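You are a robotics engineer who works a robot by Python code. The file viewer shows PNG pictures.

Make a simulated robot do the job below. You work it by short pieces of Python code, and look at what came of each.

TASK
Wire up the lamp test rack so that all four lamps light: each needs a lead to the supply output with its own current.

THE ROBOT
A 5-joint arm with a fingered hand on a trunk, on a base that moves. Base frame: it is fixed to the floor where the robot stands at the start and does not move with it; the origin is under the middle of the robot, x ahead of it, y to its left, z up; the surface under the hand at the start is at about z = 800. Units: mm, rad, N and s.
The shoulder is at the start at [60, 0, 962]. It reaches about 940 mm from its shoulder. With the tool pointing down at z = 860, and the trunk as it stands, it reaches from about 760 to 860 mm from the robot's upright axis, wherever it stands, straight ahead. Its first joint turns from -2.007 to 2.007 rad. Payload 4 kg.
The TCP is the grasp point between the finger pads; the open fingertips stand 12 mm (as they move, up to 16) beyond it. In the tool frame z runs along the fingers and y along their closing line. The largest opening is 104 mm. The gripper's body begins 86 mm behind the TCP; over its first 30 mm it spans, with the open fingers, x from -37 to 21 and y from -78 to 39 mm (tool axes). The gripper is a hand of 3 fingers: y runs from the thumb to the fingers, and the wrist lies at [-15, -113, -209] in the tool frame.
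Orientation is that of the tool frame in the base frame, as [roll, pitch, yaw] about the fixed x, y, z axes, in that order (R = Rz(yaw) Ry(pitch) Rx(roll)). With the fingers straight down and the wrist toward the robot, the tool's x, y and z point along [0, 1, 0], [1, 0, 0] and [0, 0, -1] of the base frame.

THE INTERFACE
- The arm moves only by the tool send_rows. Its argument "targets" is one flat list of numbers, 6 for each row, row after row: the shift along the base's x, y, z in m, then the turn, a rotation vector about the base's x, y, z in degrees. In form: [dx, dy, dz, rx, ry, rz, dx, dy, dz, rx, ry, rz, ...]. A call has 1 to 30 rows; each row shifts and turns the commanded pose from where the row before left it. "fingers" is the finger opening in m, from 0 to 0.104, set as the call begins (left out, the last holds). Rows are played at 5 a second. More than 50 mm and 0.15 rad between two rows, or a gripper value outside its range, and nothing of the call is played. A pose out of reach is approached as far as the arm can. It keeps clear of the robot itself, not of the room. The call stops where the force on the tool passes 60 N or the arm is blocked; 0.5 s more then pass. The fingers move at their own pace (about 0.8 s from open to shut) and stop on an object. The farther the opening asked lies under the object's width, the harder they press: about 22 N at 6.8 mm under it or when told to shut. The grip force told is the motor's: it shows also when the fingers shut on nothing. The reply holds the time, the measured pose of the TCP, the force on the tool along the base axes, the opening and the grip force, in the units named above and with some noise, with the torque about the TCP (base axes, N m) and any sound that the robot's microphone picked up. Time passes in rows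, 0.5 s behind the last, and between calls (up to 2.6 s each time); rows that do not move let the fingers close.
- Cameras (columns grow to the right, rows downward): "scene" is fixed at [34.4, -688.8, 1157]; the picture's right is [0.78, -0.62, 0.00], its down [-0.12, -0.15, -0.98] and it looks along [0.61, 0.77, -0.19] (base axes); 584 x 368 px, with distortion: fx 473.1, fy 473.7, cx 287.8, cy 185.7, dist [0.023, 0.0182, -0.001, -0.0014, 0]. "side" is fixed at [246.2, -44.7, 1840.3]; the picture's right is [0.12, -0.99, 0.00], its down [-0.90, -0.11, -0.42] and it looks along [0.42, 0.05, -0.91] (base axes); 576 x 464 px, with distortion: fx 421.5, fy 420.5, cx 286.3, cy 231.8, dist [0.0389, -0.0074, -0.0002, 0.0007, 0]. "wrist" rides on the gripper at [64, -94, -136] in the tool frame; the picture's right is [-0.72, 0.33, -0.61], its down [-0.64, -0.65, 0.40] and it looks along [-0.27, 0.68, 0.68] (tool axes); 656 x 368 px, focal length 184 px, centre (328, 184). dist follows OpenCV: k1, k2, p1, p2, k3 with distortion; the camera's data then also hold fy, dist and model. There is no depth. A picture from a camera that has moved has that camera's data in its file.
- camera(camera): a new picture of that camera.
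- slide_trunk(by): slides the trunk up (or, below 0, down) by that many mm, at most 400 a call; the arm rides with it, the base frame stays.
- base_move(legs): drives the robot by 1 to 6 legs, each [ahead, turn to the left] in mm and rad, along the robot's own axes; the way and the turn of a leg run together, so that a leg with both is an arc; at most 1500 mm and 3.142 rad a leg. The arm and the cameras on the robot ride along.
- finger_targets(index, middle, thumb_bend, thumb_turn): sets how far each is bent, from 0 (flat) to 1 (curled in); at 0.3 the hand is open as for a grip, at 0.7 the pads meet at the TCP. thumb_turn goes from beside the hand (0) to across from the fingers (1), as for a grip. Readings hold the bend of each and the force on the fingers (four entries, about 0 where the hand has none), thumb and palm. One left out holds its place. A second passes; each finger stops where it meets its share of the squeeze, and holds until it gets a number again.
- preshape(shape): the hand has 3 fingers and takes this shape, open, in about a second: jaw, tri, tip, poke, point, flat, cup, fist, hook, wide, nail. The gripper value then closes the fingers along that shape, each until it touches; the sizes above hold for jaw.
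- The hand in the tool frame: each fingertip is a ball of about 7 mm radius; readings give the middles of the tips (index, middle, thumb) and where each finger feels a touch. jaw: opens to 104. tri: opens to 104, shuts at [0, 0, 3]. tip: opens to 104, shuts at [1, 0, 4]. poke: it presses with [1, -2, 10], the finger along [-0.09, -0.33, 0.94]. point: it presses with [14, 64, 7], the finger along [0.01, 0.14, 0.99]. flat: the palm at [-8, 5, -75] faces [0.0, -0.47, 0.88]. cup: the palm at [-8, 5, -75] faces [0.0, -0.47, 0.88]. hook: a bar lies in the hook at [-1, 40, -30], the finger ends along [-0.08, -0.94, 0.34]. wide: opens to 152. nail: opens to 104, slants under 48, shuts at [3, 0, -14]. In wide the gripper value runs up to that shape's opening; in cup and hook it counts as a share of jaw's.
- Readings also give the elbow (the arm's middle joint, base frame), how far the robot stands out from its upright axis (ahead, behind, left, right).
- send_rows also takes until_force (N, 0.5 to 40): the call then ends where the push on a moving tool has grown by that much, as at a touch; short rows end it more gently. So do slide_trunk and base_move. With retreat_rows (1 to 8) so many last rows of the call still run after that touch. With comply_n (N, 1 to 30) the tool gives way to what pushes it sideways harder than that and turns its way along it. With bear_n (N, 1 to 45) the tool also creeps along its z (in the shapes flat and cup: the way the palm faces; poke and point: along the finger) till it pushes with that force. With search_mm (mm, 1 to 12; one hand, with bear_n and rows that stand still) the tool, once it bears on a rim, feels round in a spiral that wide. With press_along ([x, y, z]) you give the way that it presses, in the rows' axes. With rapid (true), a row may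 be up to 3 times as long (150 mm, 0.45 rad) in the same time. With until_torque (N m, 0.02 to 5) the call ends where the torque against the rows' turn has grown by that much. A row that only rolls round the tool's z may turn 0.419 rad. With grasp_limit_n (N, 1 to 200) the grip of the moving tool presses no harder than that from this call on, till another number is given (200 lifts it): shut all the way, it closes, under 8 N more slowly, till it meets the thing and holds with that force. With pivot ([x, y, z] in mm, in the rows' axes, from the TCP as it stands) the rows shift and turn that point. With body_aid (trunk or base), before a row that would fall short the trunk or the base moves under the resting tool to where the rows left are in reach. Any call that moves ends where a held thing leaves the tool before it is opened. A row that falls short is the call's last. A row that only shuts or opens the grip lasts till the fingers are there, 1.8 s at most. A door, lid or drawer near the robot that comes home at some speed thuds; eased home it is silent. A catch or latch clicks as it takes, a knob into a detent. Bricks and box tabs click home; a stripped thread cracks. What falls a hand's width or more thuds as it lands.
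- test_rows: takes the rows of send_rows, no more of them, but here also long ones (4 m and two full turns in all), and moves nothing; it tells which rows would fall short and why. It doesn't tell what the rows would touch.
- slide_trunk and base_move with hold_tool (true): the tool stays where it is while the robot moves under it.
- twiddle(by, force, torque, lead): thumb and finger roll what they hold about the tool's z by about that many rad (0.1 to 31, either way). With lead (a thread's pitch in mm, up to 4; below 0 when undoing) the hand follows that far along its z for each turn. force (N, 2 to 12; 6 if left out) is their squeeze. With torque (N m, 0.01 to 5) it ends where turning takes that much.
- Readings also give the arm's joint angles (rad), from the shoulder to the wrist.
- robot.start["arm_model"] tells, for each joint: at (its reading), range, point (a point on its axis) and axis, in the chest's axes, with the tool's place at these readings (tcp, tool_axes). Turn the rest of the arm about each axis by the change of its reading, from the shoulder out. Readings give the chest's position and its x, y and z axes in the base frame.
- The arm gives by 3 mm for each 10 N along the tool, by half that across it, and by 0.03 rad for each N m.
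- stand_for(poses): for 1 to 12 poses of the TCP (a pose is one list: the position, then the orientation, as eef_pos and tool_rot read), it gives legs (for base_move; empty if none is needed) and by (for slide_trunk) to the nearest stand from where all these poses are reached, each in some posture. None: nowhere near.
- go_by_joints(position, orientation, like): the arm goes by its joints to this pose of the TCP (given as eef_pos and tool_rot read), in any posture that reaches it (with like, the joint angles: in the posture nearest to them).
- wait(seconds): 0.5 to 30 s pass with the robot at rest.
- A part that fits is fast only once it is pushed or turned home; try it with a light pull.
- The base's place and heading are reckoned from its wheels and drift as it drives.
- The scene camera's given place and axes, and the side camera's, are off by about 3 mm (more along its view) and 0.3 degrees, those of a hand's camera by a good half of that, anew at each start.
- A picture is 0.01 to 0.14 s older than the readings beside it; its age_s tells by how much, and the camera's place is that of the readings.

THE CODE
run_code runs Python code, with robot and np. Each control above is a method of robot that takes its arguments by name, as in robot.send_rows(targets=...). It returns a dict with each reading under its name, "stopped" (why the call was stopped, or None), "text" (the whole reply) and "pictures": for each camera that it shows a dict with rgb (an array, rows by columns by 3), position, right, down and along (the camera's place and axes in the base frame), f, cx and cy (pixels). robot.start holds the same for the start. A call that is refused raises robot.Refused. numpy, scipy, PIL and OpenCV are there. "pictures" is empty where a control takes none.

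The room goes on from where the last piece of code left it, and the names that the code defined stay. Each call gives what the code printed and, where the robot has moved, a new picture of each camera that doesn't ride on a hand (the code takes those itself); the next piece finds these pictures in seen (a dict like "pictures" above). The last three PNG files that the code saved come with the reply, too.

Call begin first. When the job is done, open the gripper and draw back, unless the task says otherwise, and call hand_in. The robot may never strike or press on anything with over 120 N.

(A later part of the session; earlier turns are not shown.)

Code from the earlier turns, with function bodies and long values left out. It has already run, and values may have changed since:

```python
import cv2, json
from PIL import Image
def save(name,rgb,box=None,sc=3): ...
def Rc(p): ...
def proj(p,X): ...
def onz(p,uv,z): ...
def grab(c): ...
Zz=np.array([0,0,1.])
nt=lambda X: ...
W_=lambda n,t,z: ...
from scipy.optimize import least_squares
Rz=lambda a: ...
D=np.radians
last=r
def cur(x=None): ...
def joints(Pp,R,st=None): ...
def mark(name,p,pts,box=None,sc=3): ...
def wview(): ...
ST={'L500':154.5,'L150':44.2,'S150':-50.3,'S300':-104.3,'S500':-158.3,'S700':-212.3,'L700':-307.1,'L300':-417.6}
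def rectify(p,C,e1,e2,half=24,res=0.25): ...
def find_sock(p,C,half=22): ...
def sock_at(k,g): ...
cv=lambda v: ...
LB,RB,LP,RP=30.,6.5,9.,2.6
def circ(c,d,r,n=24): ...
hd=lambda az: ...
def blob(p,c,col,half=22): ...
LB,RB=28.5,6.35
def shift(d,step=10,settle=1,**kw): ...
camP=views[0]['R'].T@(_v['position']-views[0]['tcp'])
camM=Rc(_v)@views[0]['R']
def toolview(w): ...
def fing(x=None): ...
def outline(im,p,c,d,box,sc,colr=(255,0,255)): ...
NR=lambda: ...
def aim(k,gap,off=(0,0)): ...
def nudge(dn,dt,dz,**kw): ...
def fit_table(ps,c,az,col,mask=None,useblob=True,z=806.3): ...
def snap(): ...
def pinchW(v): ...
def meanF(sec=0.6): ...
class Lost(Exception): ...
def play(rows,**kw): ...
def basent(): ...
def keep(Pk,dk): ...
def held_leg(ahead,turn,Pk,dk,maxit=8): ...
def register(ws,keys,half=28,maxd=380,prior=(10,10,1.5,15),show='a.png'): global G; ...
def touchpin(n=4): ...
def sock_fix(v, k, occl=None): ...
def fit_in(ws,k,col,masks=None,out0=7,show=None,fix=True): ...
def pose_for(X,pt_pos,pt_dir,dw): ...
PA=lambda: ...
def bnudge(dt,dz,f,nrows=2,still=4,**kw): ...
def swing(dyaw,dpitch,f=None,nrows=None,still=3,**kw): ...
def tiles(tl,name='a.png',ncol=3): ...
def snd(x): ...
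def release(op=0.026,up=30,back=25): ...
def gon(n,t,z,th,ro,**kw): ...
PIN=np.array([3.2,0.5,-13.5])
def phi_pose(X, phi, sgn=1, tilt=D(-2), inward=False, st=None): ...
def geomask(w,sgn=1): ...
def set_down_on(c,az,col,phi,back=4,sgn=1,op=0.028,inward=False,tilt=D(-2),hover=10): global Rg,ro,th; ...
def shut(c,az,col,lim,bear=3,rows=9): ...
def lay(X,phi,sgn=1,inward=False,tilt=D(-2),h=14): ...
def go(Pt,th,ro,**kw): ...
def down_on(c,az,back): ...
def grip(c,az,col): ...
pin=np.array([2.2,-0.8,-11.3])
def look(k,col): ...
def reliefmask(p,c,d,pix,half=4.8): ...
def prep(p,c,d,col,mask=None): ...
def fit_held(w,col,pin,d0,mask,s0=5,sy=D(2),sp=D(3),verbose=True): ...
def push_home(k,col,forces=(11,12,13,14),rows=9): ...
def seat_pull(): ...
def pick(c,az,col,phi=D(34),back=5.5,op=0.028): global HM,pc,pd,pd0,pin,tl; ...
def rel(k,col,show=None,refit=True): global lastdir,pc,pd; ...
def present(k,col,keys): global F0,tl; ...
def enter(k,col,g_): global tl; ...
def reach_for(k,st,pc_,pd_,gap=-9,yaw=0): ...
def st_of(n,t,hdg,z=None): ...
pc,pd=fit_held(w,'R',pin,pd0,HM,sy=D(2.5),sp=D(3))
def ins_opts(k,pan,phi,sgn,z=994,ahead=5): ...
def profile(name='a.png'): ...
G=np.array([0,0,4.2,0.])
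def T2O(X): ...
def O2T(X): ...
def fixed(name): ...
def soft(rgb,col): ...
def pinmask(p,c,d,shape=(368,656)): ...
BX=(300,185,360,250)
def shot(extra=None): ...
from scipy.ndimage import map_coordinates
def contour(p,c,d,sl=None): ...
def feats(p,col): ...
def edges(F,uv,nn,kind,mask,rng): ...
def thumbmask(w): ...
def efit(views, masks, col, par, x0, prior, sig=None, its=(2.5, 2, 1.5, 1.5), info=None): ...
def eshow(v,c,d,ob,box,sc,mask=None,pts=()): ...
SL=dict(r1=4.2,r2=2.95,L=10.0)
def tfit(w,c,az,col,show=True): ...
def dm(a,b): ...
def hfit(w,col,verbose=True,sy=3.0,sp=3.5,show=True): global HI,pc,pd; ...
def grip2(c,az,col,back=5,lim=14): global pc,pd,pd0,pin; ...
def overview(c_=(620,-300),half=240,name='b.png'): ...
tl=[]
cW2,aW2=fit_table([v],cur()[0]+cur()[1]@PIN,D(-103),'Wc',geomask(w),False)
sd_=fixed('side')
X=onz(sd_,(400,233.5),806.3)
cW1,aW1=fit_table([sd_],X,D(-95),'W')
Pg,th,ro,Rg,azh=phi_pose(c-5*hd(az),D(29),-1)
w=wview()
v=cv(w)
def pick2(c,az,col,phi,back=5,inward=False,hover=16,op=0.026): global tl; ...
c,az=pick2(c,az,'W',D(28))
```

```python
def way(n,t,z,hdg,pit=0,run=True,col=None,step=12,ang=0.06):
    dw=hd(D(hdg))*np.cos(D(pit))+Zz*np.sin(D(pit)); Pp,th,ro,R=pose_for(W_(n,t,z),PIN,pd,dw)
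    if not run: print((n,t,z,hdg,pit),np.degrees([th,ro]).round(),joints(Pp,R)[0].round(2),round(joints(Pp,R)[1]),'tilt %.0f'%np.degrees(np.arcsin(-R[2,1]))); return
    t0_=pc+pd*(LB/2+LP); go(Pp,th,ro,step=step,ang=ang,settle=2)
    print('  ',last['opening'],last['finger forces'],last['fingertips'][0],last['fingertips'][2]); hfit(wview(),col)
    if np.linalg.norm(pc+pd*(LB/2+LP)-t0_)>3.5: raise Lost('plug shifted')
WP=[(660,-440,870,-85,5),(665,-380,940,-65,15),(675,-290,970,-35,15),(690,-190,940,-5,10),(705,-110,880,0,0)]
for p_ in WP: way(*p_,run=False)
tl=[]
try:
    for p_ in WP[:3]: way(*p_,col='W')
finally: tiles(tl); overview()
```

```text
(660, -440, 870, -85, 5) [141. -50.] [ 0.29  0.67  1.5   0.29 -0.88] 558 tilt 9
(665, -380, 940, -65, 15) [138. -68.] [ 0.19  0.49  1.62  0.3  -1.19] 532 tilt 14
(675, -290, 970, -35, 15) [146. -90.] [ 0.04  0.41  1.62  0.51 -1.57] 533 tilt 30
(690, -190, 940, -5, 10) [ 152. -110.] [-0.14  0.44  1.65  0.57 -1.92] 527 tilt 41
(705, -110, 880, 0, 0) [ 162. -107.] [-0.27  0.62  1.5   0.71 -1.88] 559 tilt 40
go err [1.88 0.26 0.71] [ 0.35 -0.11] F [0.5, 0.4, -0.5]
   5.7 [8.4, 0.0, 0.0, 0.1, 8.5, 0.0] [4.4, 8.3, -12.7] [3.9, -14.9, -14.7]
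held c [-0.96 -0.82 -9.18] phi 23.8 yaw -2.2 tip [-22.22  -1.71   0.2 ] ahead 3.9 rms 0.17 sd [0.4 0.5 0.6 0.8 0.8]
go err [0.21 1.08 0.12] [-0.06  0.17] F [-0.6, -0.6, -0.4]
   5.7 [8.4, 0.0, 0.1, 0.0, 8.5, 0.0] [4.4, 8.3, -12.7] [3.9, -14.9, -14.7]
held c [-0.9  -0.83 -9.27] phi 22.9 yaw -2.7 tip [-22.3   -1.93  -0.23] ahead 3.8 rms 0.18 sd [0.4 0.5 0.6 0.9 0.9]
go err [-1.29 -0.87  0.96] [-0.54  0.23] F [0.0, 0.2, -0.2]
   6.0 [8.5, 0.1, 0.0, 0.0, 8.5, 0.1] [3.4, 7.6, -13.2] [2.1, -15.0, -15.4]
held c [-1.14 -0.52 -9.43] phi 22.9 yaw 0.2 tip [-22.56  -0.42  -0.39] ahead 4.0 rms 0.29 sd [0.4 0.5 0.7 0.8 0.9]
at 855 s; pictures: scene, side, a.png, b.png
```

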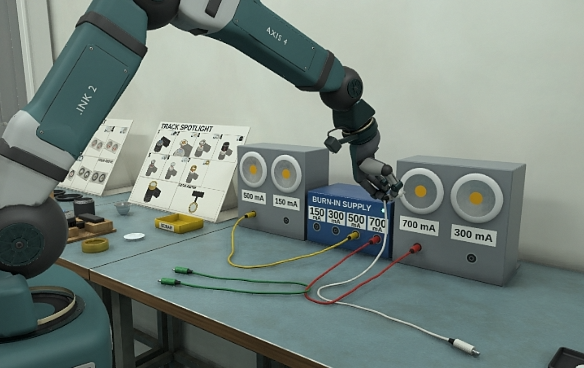

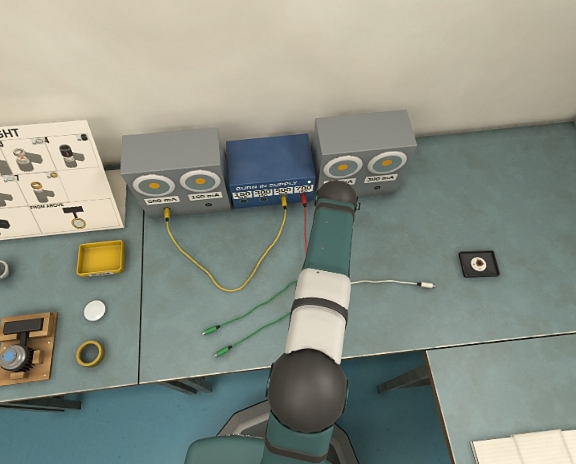

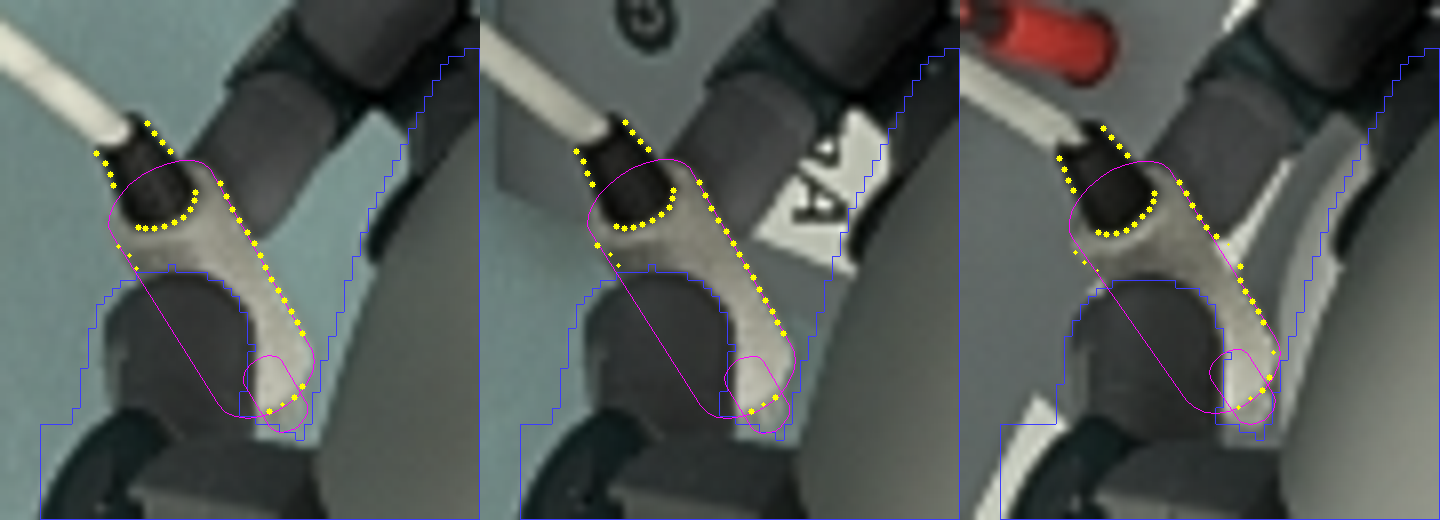

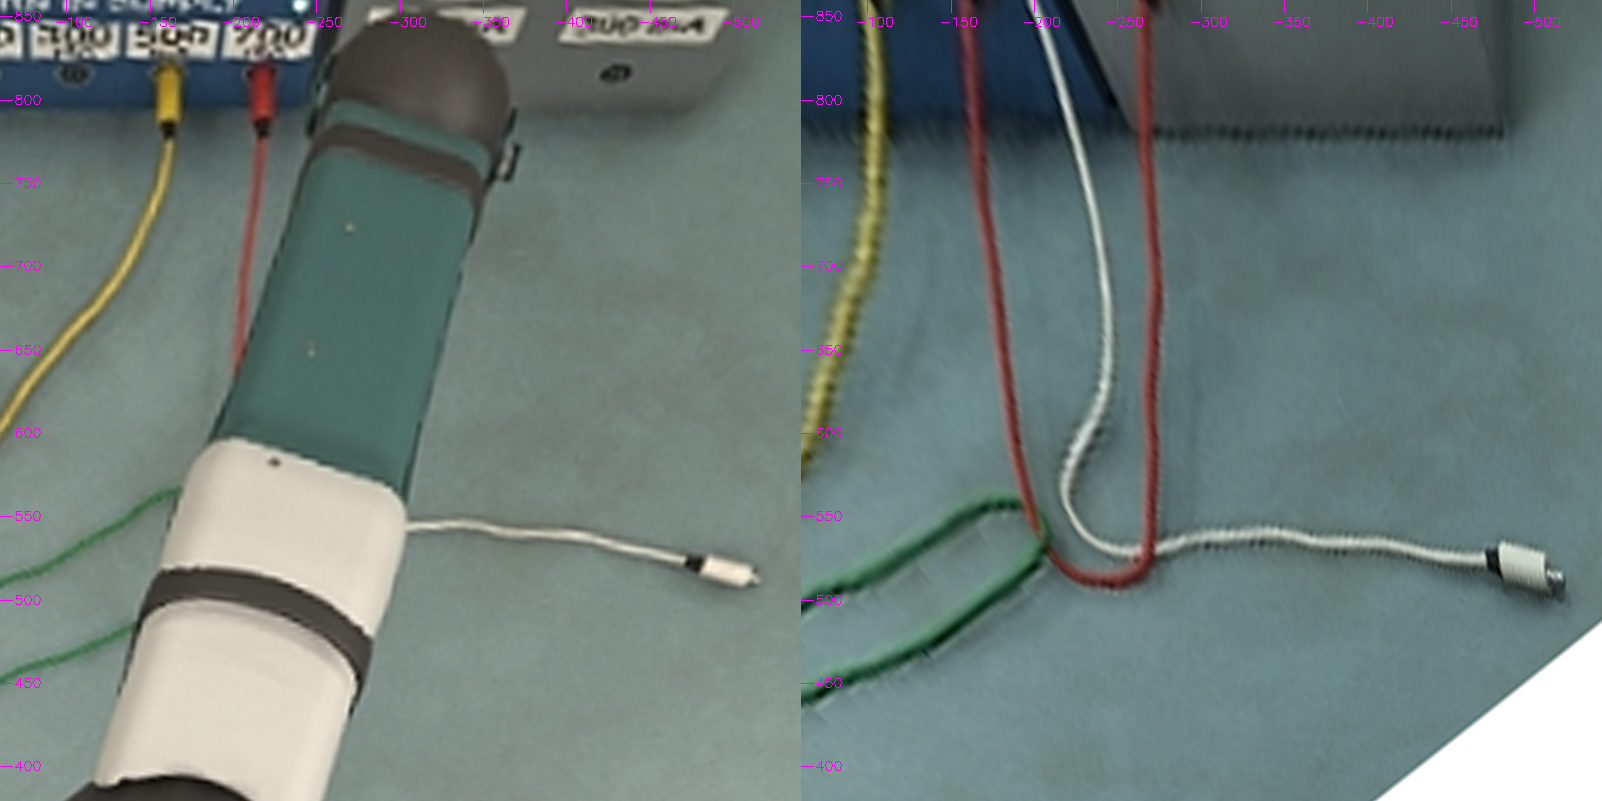

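```python
tl=[]
try:
    for p_ in WP[3:]: way(*p_,col='W')
    Pp,th,ro,R=aim('S300',35,(0,0)); go(Pp,th,ro,step=8,ang=0.05,settle=2); fing()
    w=wview(); hfit(w,'W')
    register([w],['S300','S150','L150'],20,prior=(2,2,0.4,3),show=None)
finally: tiles(tl)
mark('b.png',cv(w),[sock_at(k,G) for k in ST],(200,100,440,300),5)
save('c.png',grab('scene')['rgb'],(270,170,420,280),8)
```

```text
go err [ 0.3   0.14 -1.4 ] [ 0.24 -0.1 ] F [0.0, -0.5, -0.1]
   6.0 [8.5, 0.0, 0.0, 0.1, 8.3, 0.0] [3.4, 7.6, -13.2] [2.1, -15.0, -15.4]
held c [-1.21 -0.4  -9.8 ] phi 22.0 yaw 1.4 tip [-22.76   0.18  -1.1 ] ahead 3.9 rms 0.42 sd [0.7 0.6 0.7 1.9 1.8]
go err [ 1.51  1.6  -2.52] [-0.03 -0.14] F [-0.5, 0.8, 0.3]
   6.0 [8.4, 0.0, 0.1, 0.1, 8.3, 0.0] [3.4, 7.6, -13.2] [2.1, -15.0, -15.4]
held c [-1.22 -0.75 -9.44] phi 22.2 yaw -0.5 tip [-22.75  -0.97  -0.67] ahead 4.1 rms 0.23 sd [0.4 0.5 0.6 0.8 0.8]
go err [-0.76 -1.68  0.28] [-0.08  0.06] F [0.5, -0.5, 0.1]
open 6.0 grip 6.4 ff [8.4, 0.0, 0.0, 0.0, 8.3, 0.1] tips [[3.4, 7.6, -13.2], [-8.5, -2.4, -58.9], [2.1, -15.0, -15.4]] touch [[1.9, 2.9, -9.6], None, [-0.4, -9.8, -11.5]] F [0.5, -0.5, 0.1] Tq [-0.02, 0.0, -0.02]
held c [-1.25 -0.77 -9.37] phi 22.3 yaw -0.7 tip [-22.76  -1.04  -0.55] ahead 4.1 rms 0.32 sd [0.4 0.5 0.6 0.9 0.9]
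Traceback (most recent call last):
  File "code116", line 7, in <module>
    register([w],['S300','S150','L150'],20,prior=(2,2,0.4,3),show=None)
    ~~~~~~~~^^^^^^^^^^^^^^^^^^^^^^^^^^^^^^^^^^^^^^^^^^^^^^^^^^^^^^^^^^^
  File "code41", line 17, in register
    o=least_squares(f,np.r_[G,np.zeros(6*len(ids))],loss='soft_l1',f_scale=2); G=o.x[:4].copy()
  File "code41", line 16, in f
    return np.r_[np.concatenate(e),(x[:4]-G0)/prior,(x[4:].reshape(-1,6)/[.5,.5,.5,1,1,1]).ravel()]
                 ~~~~~~~~~~~~~~^^^
ValueError: need at least one array to concatenate
at 862 s; pictures: scene, side, a.png
```

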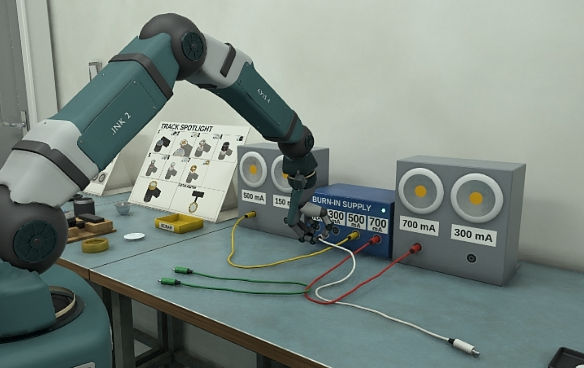

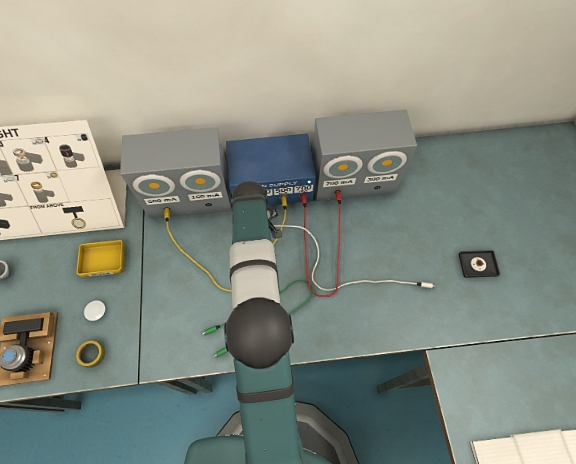

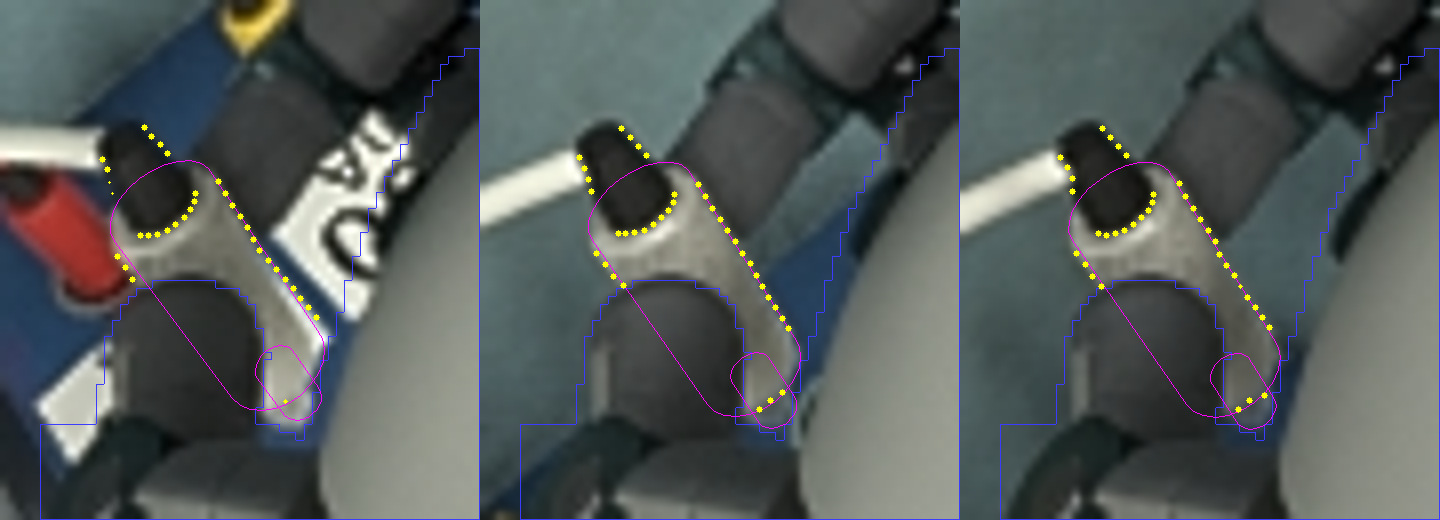

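```python
mark('b.png',cv(w),[sock_at(k,G) for k in ST],(160,60,480,368),3.6)
sc_=fixed('scene'); P_,R_=cur()
box=(285,195,375,260); im=mark(None,sc_,[O2T(sock_at(k,G)) for k in ST],box,13); outline(im,sc_,O2T(P_+R_@pc),Rz(-G[3]/1000)@R_@pd,box,13); Image.fromarray(im).save('c.png')
```

```text
at 862 s; pictures: b.png, c.png
```

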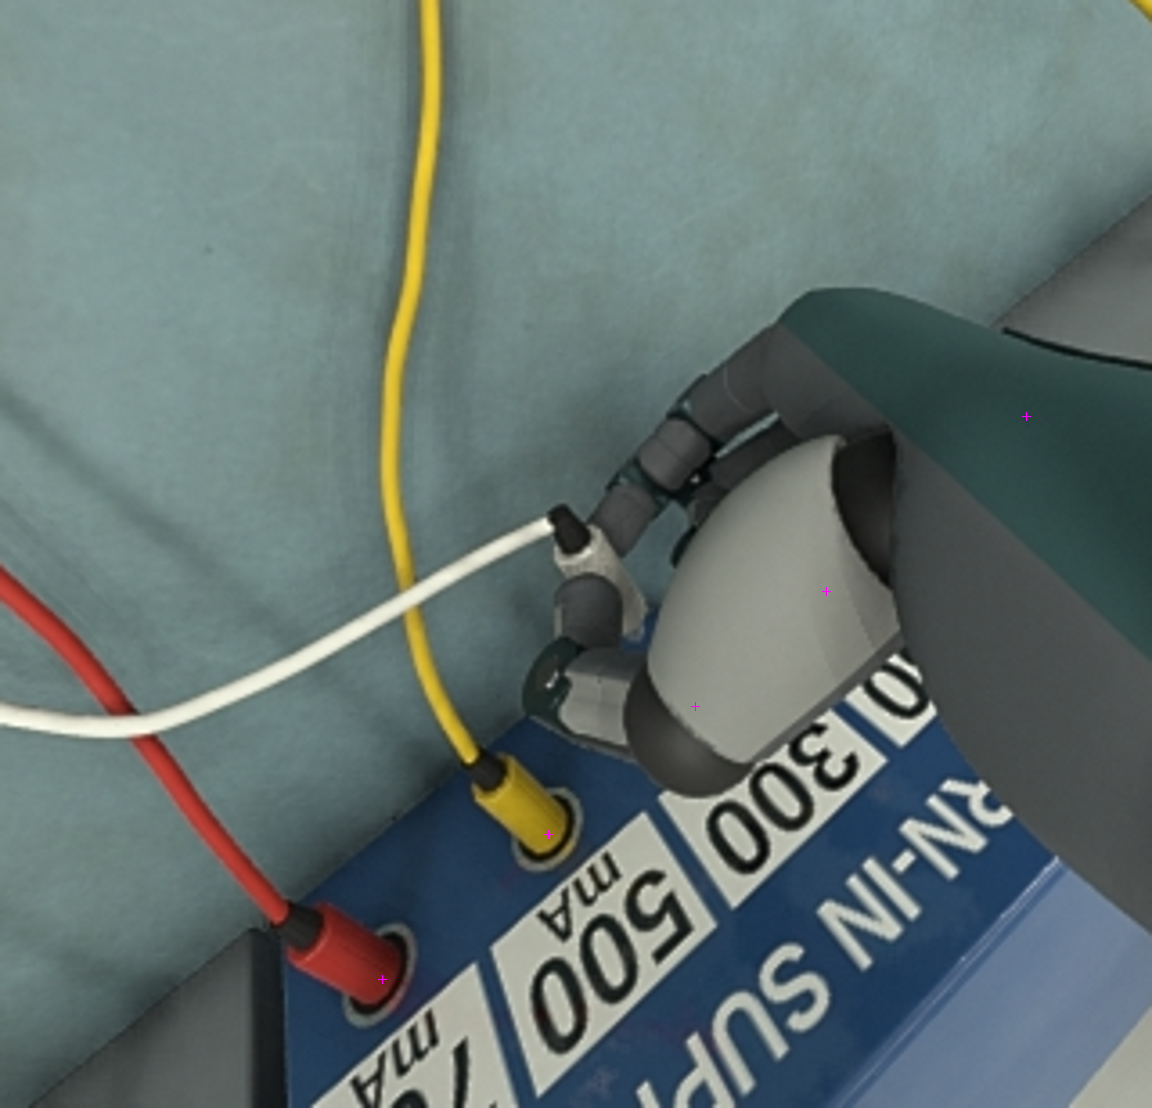

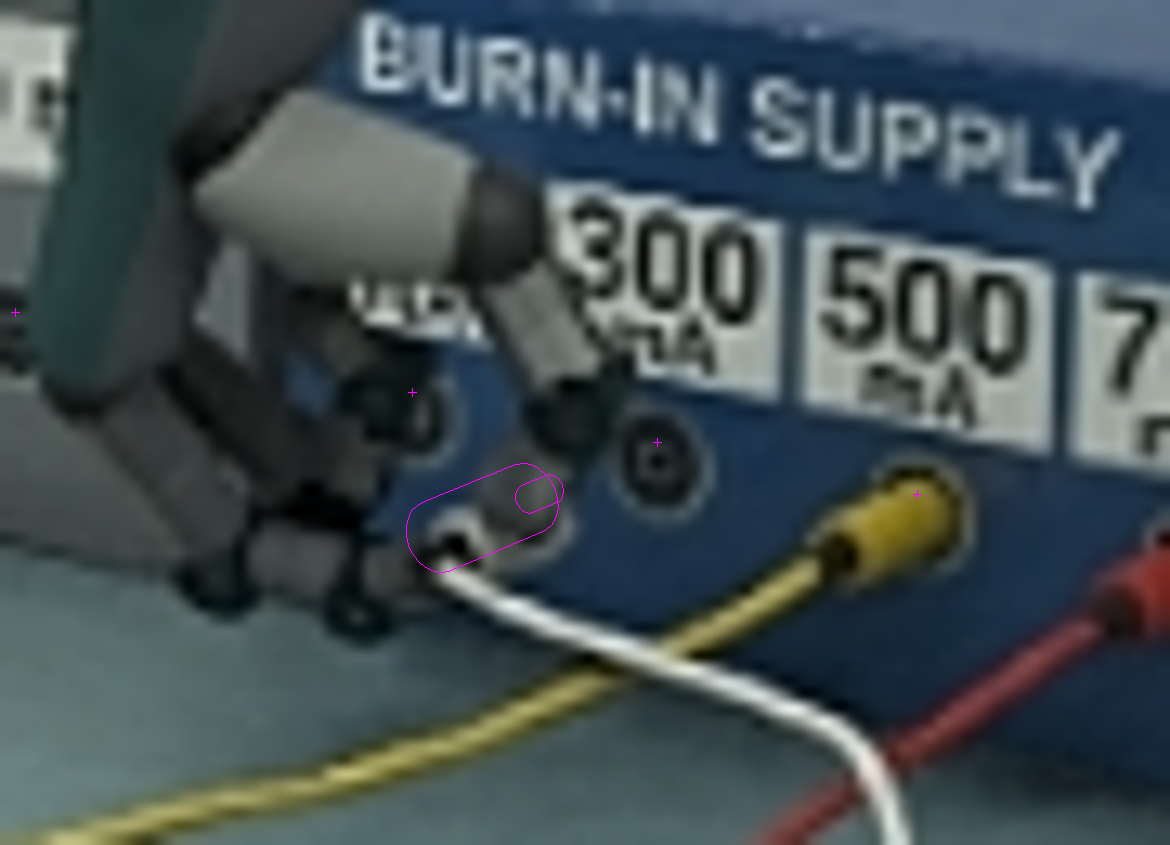

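```python
def handm(w):
    m=thumbmask(w).astype(np.uint8)
    m[:]=0
    cv2.fillPoly(m,[np.array([[308,195],[322,196],[335,177],[355,158],[378,138],[440,150],[656,150],[656,368],[480,368],[478,310],[440,290],[420,270],[408,243],[375,272],[360,285],[345,283],[333,274],[312,266],[300,252],[303,238],[311,232],[310,218]])],1)
    return m>0
def face_img(v,k,half=70,res=0.5):
    n=NR(); t=np.cross(Zz,n); S=sock_at(k,G)
    im,g=rectify(v,S,-t,-Zz,half,res); vm=dict(v); vm['rgb']=np.repeat((handm(v)*255).astype(np.uint8)[...,None],3,2)
    mk,_=rectify(vm,S,-t,-Zz,half,res); return im,mk[...,0]>20,g
def set_ref(k):
    global REF,G
    w=wview(); v=cv(w); S=sock_at(k,G); f=find_sock(v,S,18); print('sock found',nt(f[0]-S),f[2])
    v=sock_fix(v,k); print('fix',v['fix']); im,mk,g=face_img(v,k); REF=(k,im,mk,g,v); 
    sh=im.copy(); sh[mk]//=3; cv2.drawMarker(sh,(140,140),(255,0,255),cv2.MARKER_CROSS,6,1); save('a.png',sh,sc=3); return w
nudge(0,45,0,step=8,settle=2)
wr=set_ref('S300'); hfit(wr,'W',show=False)
im=mark(None,cv(wr),[sock_at(k,G) for k in ST],None,1); im[handm(wr)]//=2; save('b.png',im,(160,60,520,368),3)
```

```text
sock found [ 0.    1.   -2.25] 0.6497477293014526
fix [ 1.08 -1.37  1.17]
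held c [-2.25 -1.6  -8.98] phi 17.7 yaw -2.6 tip [-24.38  -2.67  -1.91] ahead 5.2 rms 0.28 sd [0.5 0.5 0.7 1.4 1.4]
at 863 s; pictures: scene, side, a.png, b.png
```

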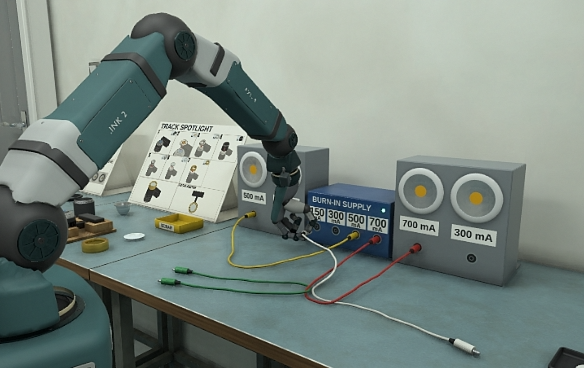

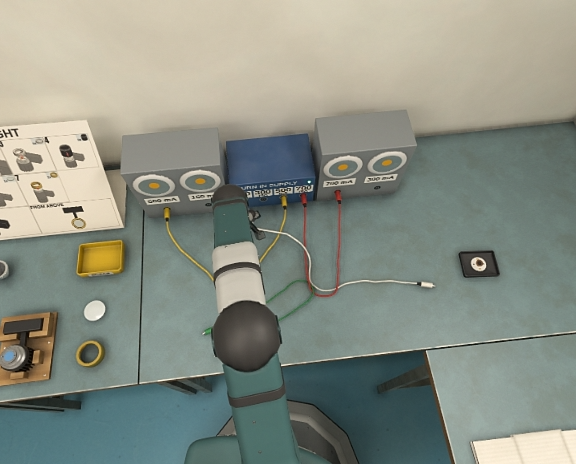

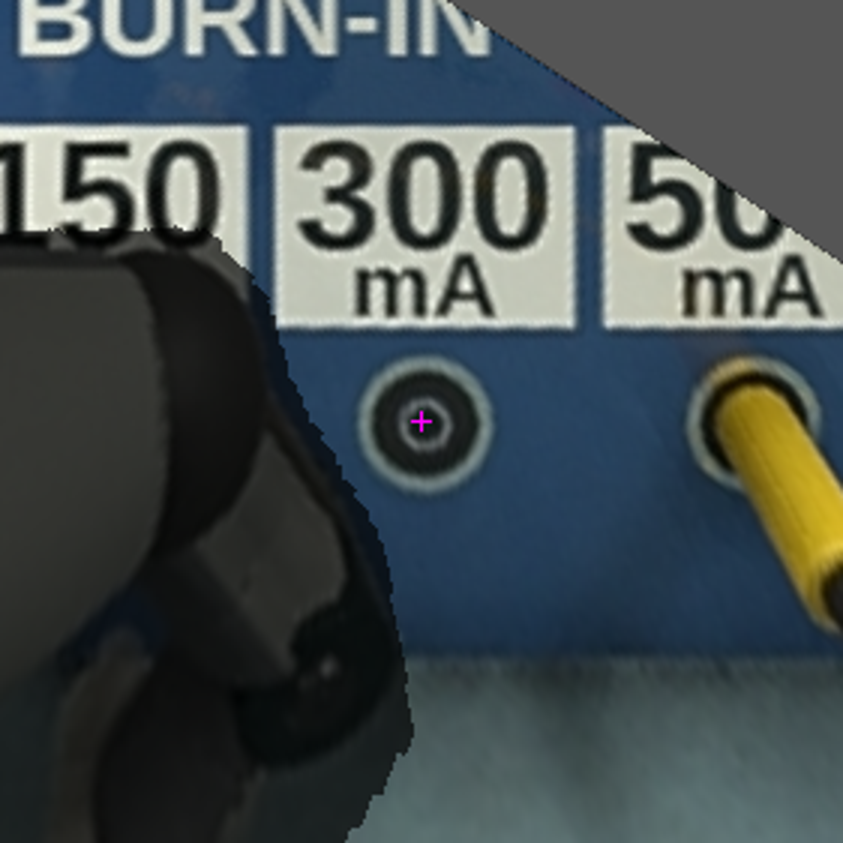

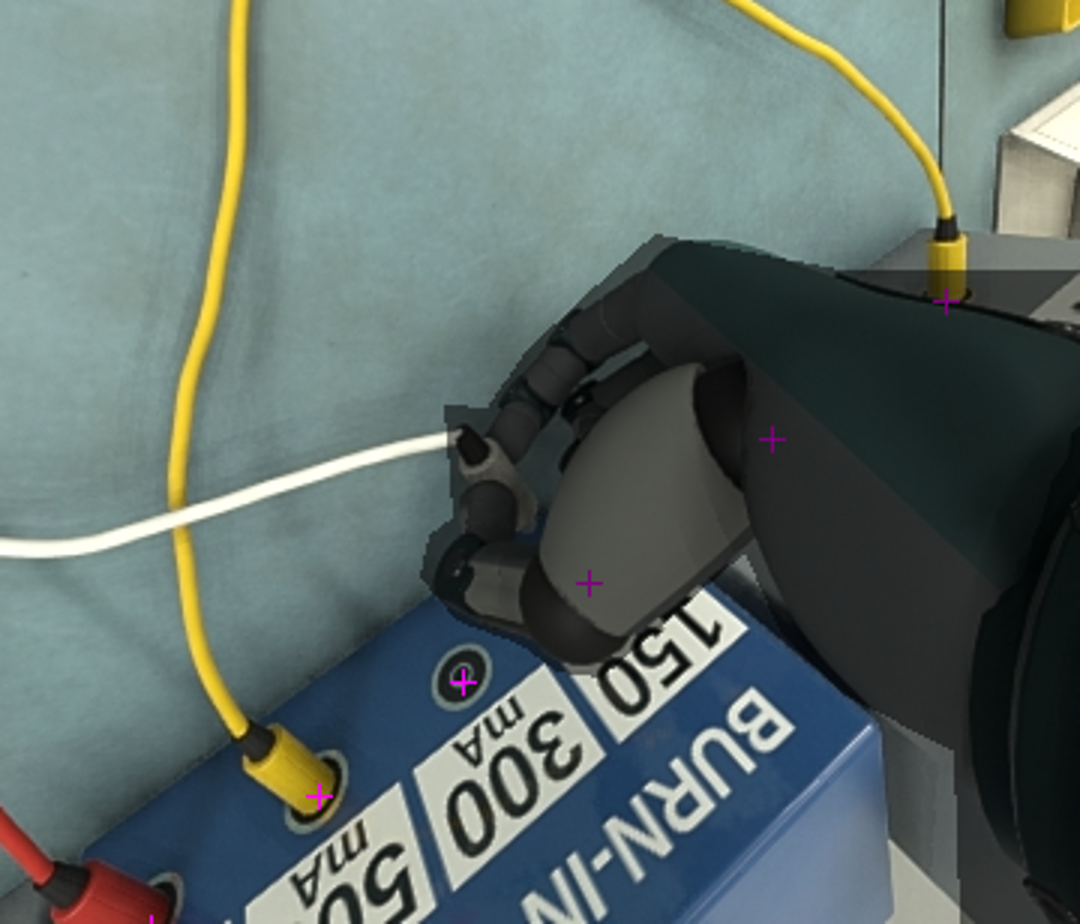

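```python
def ring_fit(v,k,ok=None,verbose=True):
    n=NR(); t=np.cross(Zz,n); S=sock_at(k,G); f=find_sock(v,S,16); X=f[0]; X=X+n*((S-X)@n)
    for it in range(3):
        im,g=rectify(v,X,-t,-Zz,16,0.1); L=cv2.GaussianBlur(im.astype(np.float32).mean(2),(0,0),2)
        ang=np.linspace(0,2*np.pi,72,endpoint=False); rr=np.arange(6.0,10.5,0.1)
        pr=map_coordinates(L,[(16+rr[None]*np.sin(ang)[:,None])/0.1,(16+rr[None]*np.cos(ang)[:,None])/0.1],order=1); gd=np.gradient(pr,axis=1)
        gd=np.clip(gd-0.5*gd.max(1,keepdims=True),0,None); r=(gd*rr).sum(1)/(gd.sum(1)+1e-9)
        o=least_squares(lambda x:x[0]*np.cos(ang)+x[1]*np.sin(ang)+x[2]+x[3]*np.cos(2*ang)+x[4]*np.sin(2*ang)-r,[0,0,8.6,0,0],loss='soft_l1',f_scale=0.2); X=X-t*o.x[0]-Zz*o.x[1]
    if verbose: print('ring',k,nt(X-S),'r %.2f rms %.2f'%(o.x[2],o.fun.std()))
    return X
def moved(v,X,S):
    o=v['position']; u=(X-o)/np.linalg.norm(X-o); d=S-(o+u*((S-o)@u)); p=dict(v); p['position']=o+d; p['fix']=d; return p
def set_ref(k,w=None):
    global REF
    w=w or wview(); v=cv(w); v=moved(v,ring_fit(v,k),sock_at(k,G)); ring_fit(v,k); im,mk,g=face_img(v,k); REF=(k,im,mk,g,v)
    sh=im.copy(); sh[mk]//=3; cv2.drawMarker(sh,(140,140),(255,0,255),cv2.MARKER_CROSS,6,1); save('b.png',sh,sc=3); return w
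set_ref('S300',wr)
tl=[]; print(wr['tips'],last['finger forces'],last['opening'])
tl.append(eshow(toolview(wr),pc,pd,HI['obs'][0],BX,8,thumbmask(wr)))
tl.append(mark(None,wr,[],BX,8)); tl.append(mark(None,w,[],BX,8)); tiles(tl)
```

```text
ring S300 [-0.01  0.91 -2.18] r 8.93 rms 0.07
ring S300 [ 0. -0. -0.] r 8.88 rms 0.07
[[  5.6   6.8 -13.4]
 [ -8.5  -2.4 -58.9]
 [  2.3 -16.1 -15.5]] [7.6, 0.0, 0.0, 0.1, 7.8, 0.0] 6.1
at 863 s; pictures: b.png, a.png
```

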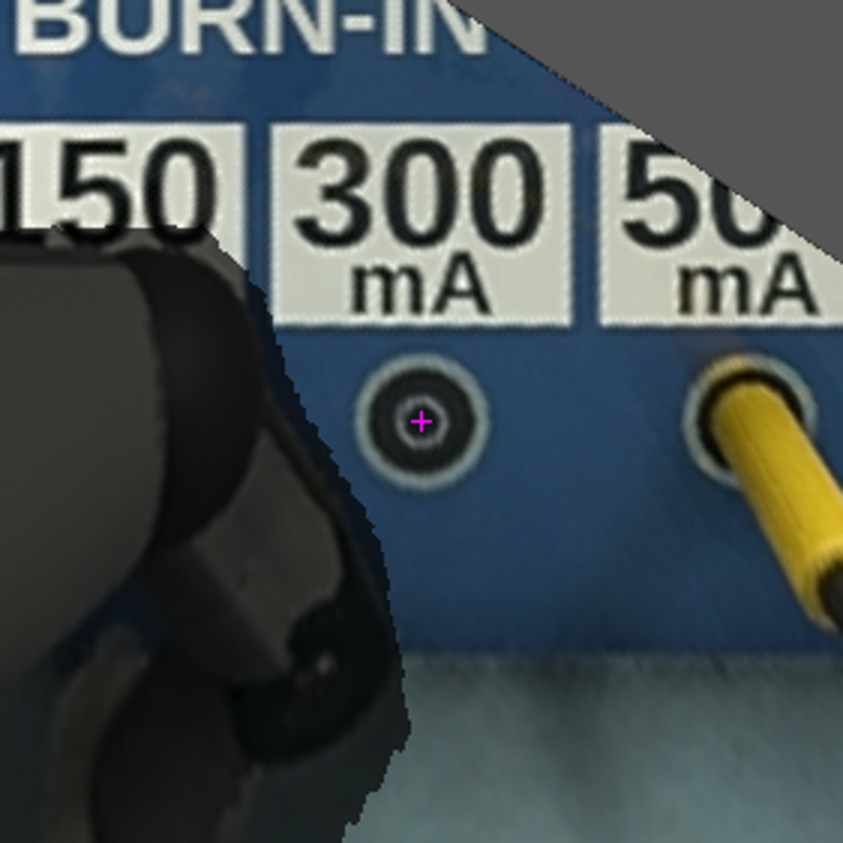

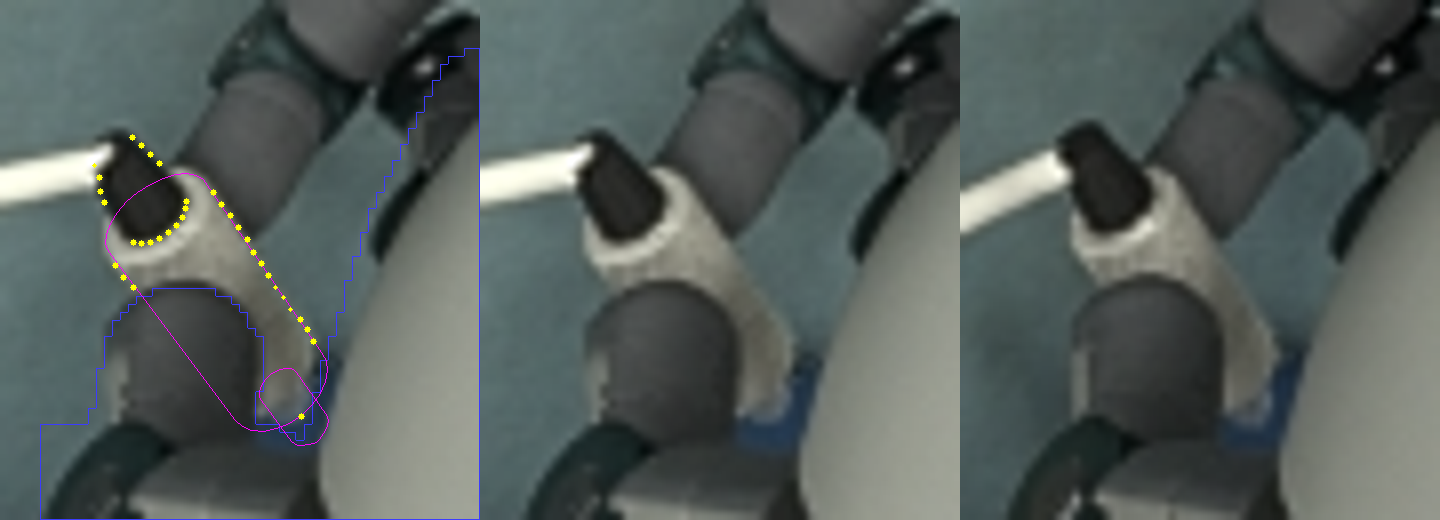

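```python
def feats(p,col):
    a=p['rgb'].astype(np.float32); L=np.log(a.mean(2)+20); rb=np.clip(((a[...,0]-a[...,2])/(a.sum(2)+30)+0.03)/0.055,0,1)
    fb=[L/0.5,soft(a,'Wc')*0.6,rb*0.7] if col=='W' else [soft(a,col)*1.3]
    return dict(b=fb,s=[-L/0.6],f=fb)
def contour(p,c,d,sl=None):
    sl=sl or SL; o=np.array(p['position'])-c; f=o-d*(o@d); f/=np.linalg.norm(f); e=np.cross(d,f); out=[]
    def add(P3,Pn,kind):
        uv=proj(p,P3); tg=np.gradient(uv,axis=0); tg/=np.linalg.norm(tg,axis=1)[:,None]; nn=np.c_[-tg[:,1],tg[:,0]]
        sg=np.sign(((proj(p,Pn)-uv)*nn).sum(1)); out.append((uv,nn*sg[:,None],kind))
    s=np.linspace(-LB/2+2,LB/2-2,14)[:,None]
    for sg in (1,-1):
        P3=c+d*s+sg*e*RB; add(P3,P3+sg*e,'b')
        q=np.linspace(0.45,0.85,4)[:,None]
        P3=c-d*(LB/2+q*sl['L'])+sg*e*(sl['r1']+(sl['r2']-sl['r1'])*q); add(P3,P3+sg*e,'s')
    for a in (np.linspace(0.4,1.05,4),np.pi-np.linspace(0.4,1.05,4)):
        a=a[:,None]; rad=np.cos(a)*e+np.sin(a)*f; P3=c+d*LB/2+rad*(RB-0.4); add(P3,P3+d+rad*0.3,'f')
    a=np.linspace(0.5,np.pi-0.5,9)[:,None]; rad=np.cos(a)*e+np.sin(a)*f
    P3=c-d*LB/2+rad*sl['r1']; add(P3,P3+d,'s')
    return np.vstack([o_[0] for o_ in out]),np.vstack([o_[1] for o_ in out]),np.concatenate([[o_[2]]*len(o_[0]) for o_ in out])
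def thumbmask(w):
    p=toolview(w); m=np.zeros((368,656),np.uint8); tp=w['tips'][2]+[0,1.0,0]
    for dy in (0,-5,-10,-15,-20):
        u=proj(p,tp+[0,dy,0.33*dy])[0]; cv2.circle(m,(int(round((u[0]-.5)*8)),int(round((u[1]-.5)*8))),int(9.8*8),1,-1,8,3)
    cv2.fillPoly(m,[np.array([[340,241],[343,228],[348,212],[358,192],[400,170],[400,280],[305,280],[305,238],[330,239]])],1)
    return m>0
def label_fix(v,k):
    _,rim,rmk,g,_=REF; im,mk,_=face_img(v,k); A,B=np.meshgrid(g,g)
    zone=(B<-13)&(B>-62)
    a=cv2.GaussianBlur(rim.astype(np.float32).mean(2),(0,0),1.2); b=cv2.GaussianBlur(im.astype(np.float32).mean(2),(0,0),1.2)
    er=lambda m:cv2.dilate(m.astype(np.uint8),np.ones((17,17),np.uint8))>0
    ok=zone&~er(mk)&~er(rmk)&(np.abs(A)<62); ys,xs=np.nonzero(ok); av=a[ok]; av=(av-av.mean())/av.std()
    def f(x):
        bv=map_coordinates(b,[ys+x[1],xs+x[0]],order=1); return (bv-bv.mean())/bv.std()-av
    x0=min(((i,j) for i in range(-8,9,2) for j in range(-8,9,2)),key=lambda x:(f(x)**2).sum())
    o=least_squares(f,np.array(x0,float)+0.01,loss='soft_l1',f_scale=0.3)
    n=NR(); t=np.cross(Zz,n); S=sock_at(k,G); Cn=S-t*A[ok].mean()-Zz*B[ok].mean()
    p=moved(v,Cn-t*o.x[0]*0.5-Zz*o.x[1]*0.5,Cn); p['q']=(int(ok.sum()),round(float(o.fun.std()),2)); return p
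def look2(k,col):
    global lastdir
    if last['opening']<0.8: raise Lost('empty')
    w=wview(); hfit(w,col,verbose=False); v=label_fix(cv(w),k); S=sock_at(k,G)
    Rw=Rc(v).T@camM; tip=v['position']+Rw@(pc+pd*(LB/2+LP)-camP); n=NR(); t=np.cross(Zz,n); e=S-tip; dw=Rw@pd; lastdir=(np.degrees(dw@t),np.degrees(dw[2]))
    u=tip-v['position']; ef=S-(v['position']+u*((S-v['position'])@n)/(u@n))
    print('gap %.1f sock-tip t %.1f z %.1f | if on face: t %.1f z %.1f | fix %s %s | yaw %.1f pitch %.1f | tip tool %s ahead %.1f'%(e@n,e@t,e[2],ef@t,ef[2],nt(v['fix']).round(1),v['q'],*lastdir,(pc+pd*(LB/2+LP)).round(1),(pc-pin)@pd))
    im=tl[-1]
    for r_ in (2.6,8.9,11):
        uv=(proj(v,circ(S,n,r_))-BX[:2])*8; cv2.polylines(im,[np.round(uv).astype(np.int32)],True,(0,255,255),1)
    return e@n,e@t,e[2]
pd=dm(D(22.3),D(-0.7)); pc=np.array([-1.25,-0.77,-9.37]); pd0=dm(D(22.5),D(-1))
tl=[]
try:
    nudge(0,-45,0,step=8,settle=2); fing(); look2('S300','W')
    Pp,th,ro,R=aim('S300',14); go(Pp,th,ro,step=6,ang=0.04,settle=2); fing(); r_=look2('S300','W')
finally: tiles(tl)
```

```text
open 6.3 grip 6.4 ff [8.6, 0.0, 0.0, 0.0, 9.0, 0.0] tips [[3.3, 7.5, -12.6], [-8.5, -2.4, -58.9], [3.3, -16.6, -13.7]] touch [[1.5, 1.6, -9.4], None, [1.9, -10.0, -11.7]] F [0.0, -0.5, -0.5] Tq [-0.01, -0.02, 0.0]
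gap 36.2 sock-tip t 4.3 z -4.2 | if on face: t 0.9 z 31.3 | fix [ 0.8 -0.7  1.4] (9121, 0.13) | yaw -1.2 pitch 2.5 | tip tool [-22.4  -2.7  -0.9] ahead 3.7
go err [1.26 0.7  1.26] [-0.12  0.12] F [-0.5, 0.1, 0.1]
open 6.3 grip 5.7 ff [8.5, 0.1, 0.0, 0.0, 8.9, 0.0] tips [[3.3, 7.5, -12.6], [-8.5, -2.4, -58.9], [3.3, -16.6, -13.7]] touch [[1.6, 1.7, -9.1], None, [2.1, -10.0, -10.9]] F [-0.5, 0.1, 0.1] Tq [-0.03, -0.02, -0.01]
gap 12.0 sock-tip t 2.8 z -3.1 | if on face: t 1.5 z 9.7 | fix [ 0.8 -1.3  1.2] (5670, 0.16) | yaw 0.2 pitch 0.8 | tip tool [-22.5  -2.8  -1.3] ahead 3.6
at 867 s; pictures: scene, side, a.png
```

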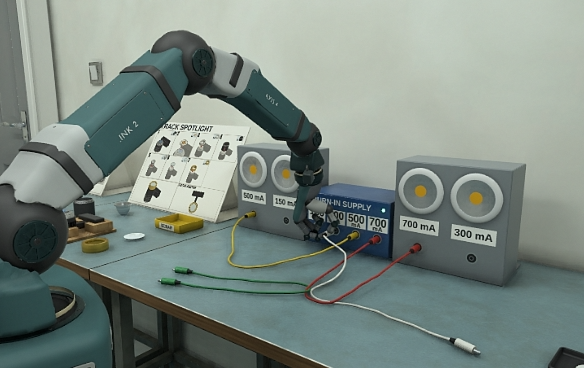

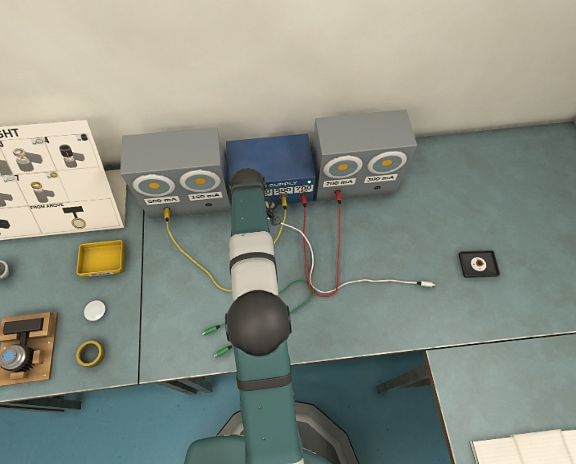

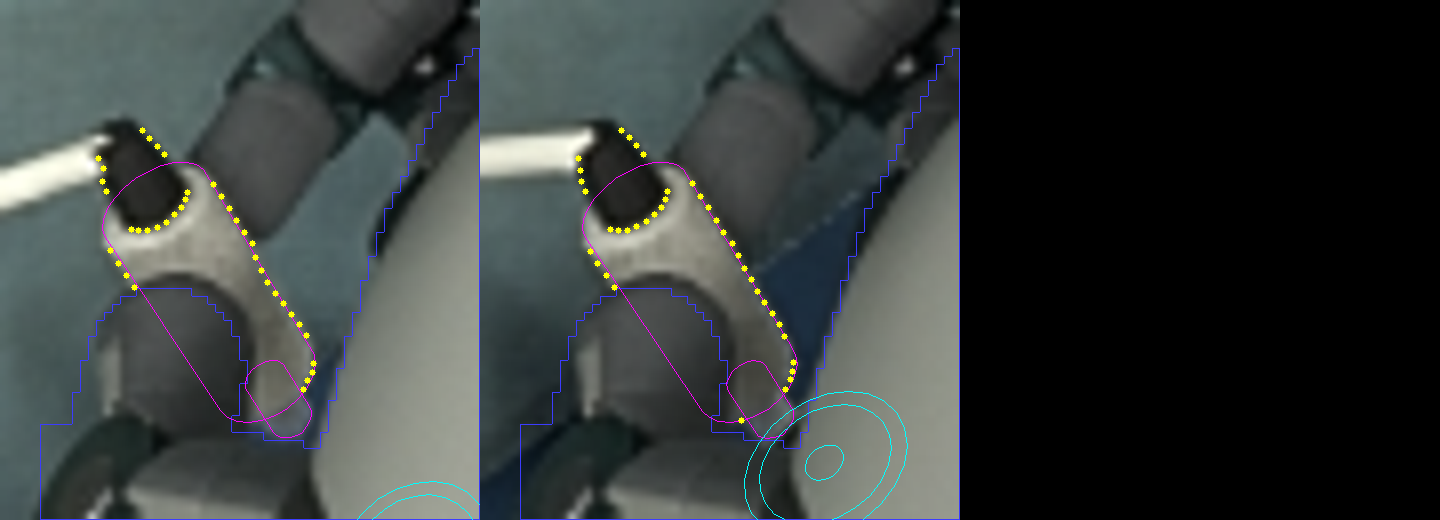

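```python
tl=[]
try:
    g_,et,ez=r_; nudge(g_-4.5,et,ez,step=4,settle=2); g_,et,ez=look2('S300','W')
    for i in range(2):
        if np.hypot(et,ez)>0.6: nudge(0,et,ez,settle=2); g_,et,ez=look2('S300','W')
finally: tiles(tl)
F0=meanF(1); fing(); print(touchpin(3),pin)
def sshow(k,name='b.png'):
    sc_=fixed('scene'); P_,R_=cur(); u=proj(sc_,O2T(sock_at(k,G)))[0].astype(int); box=(u[0]-35,u[1]-20,u[0]+25,u[1]+22); save(name,sc_['rgb'],box,16)
sshow('S300')
```

```text
gap 5.6 sock-tip t -1.1 z 1.0 | if on face: t -1.8 z 7.1 | fix [ 1.2 -0.8  1.7] (6245, 0.22) | yaw 1.1 pitch -0.0 | tip tool [-22.4  -2.3  -1.1] ahead 3.6
gap 5.5 sock-tip t 0.5 z -2.0 | if on face: t -0.1 z 3.9 | fix [ 1.2 -1.   1.8] (5587, 0.22) | yaw 0.6 pitch 1.8 | tip tool [-22.8  -3.2  -1.6] ahead 3.9
gap 5.5 sock-tip t -0.6 z 0.9 | if on face: t -1.3 z 6.7 | fix [ 1.3 -1.5  1.9] (6272, 0.19) | yaw 1.1 pitch 0.0 | tip tool [-22.4  -2.3  -1.1] ahead 3.6
open 4.9 grip 6.6 ff [8.1, 0.0, 0.1, 0.0, 8.2, 0.0] tips [[2.6, 8.0, -12.5], [-8.5, -2.4, -58.9], [1.3, -14.9, -14.3]] touch [[2.2, 2.8, -10.0], None, [1.2, -9.2, -13.7]] F [-0.1, -0.3, -0.1] Tq [-0.01, 0.02, -0.01]
[  1.75  -1.07 -10.58] [  2.61  -0.71 -10.82]
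at 872 s; pictures: scene, side, a.png, b.png
```

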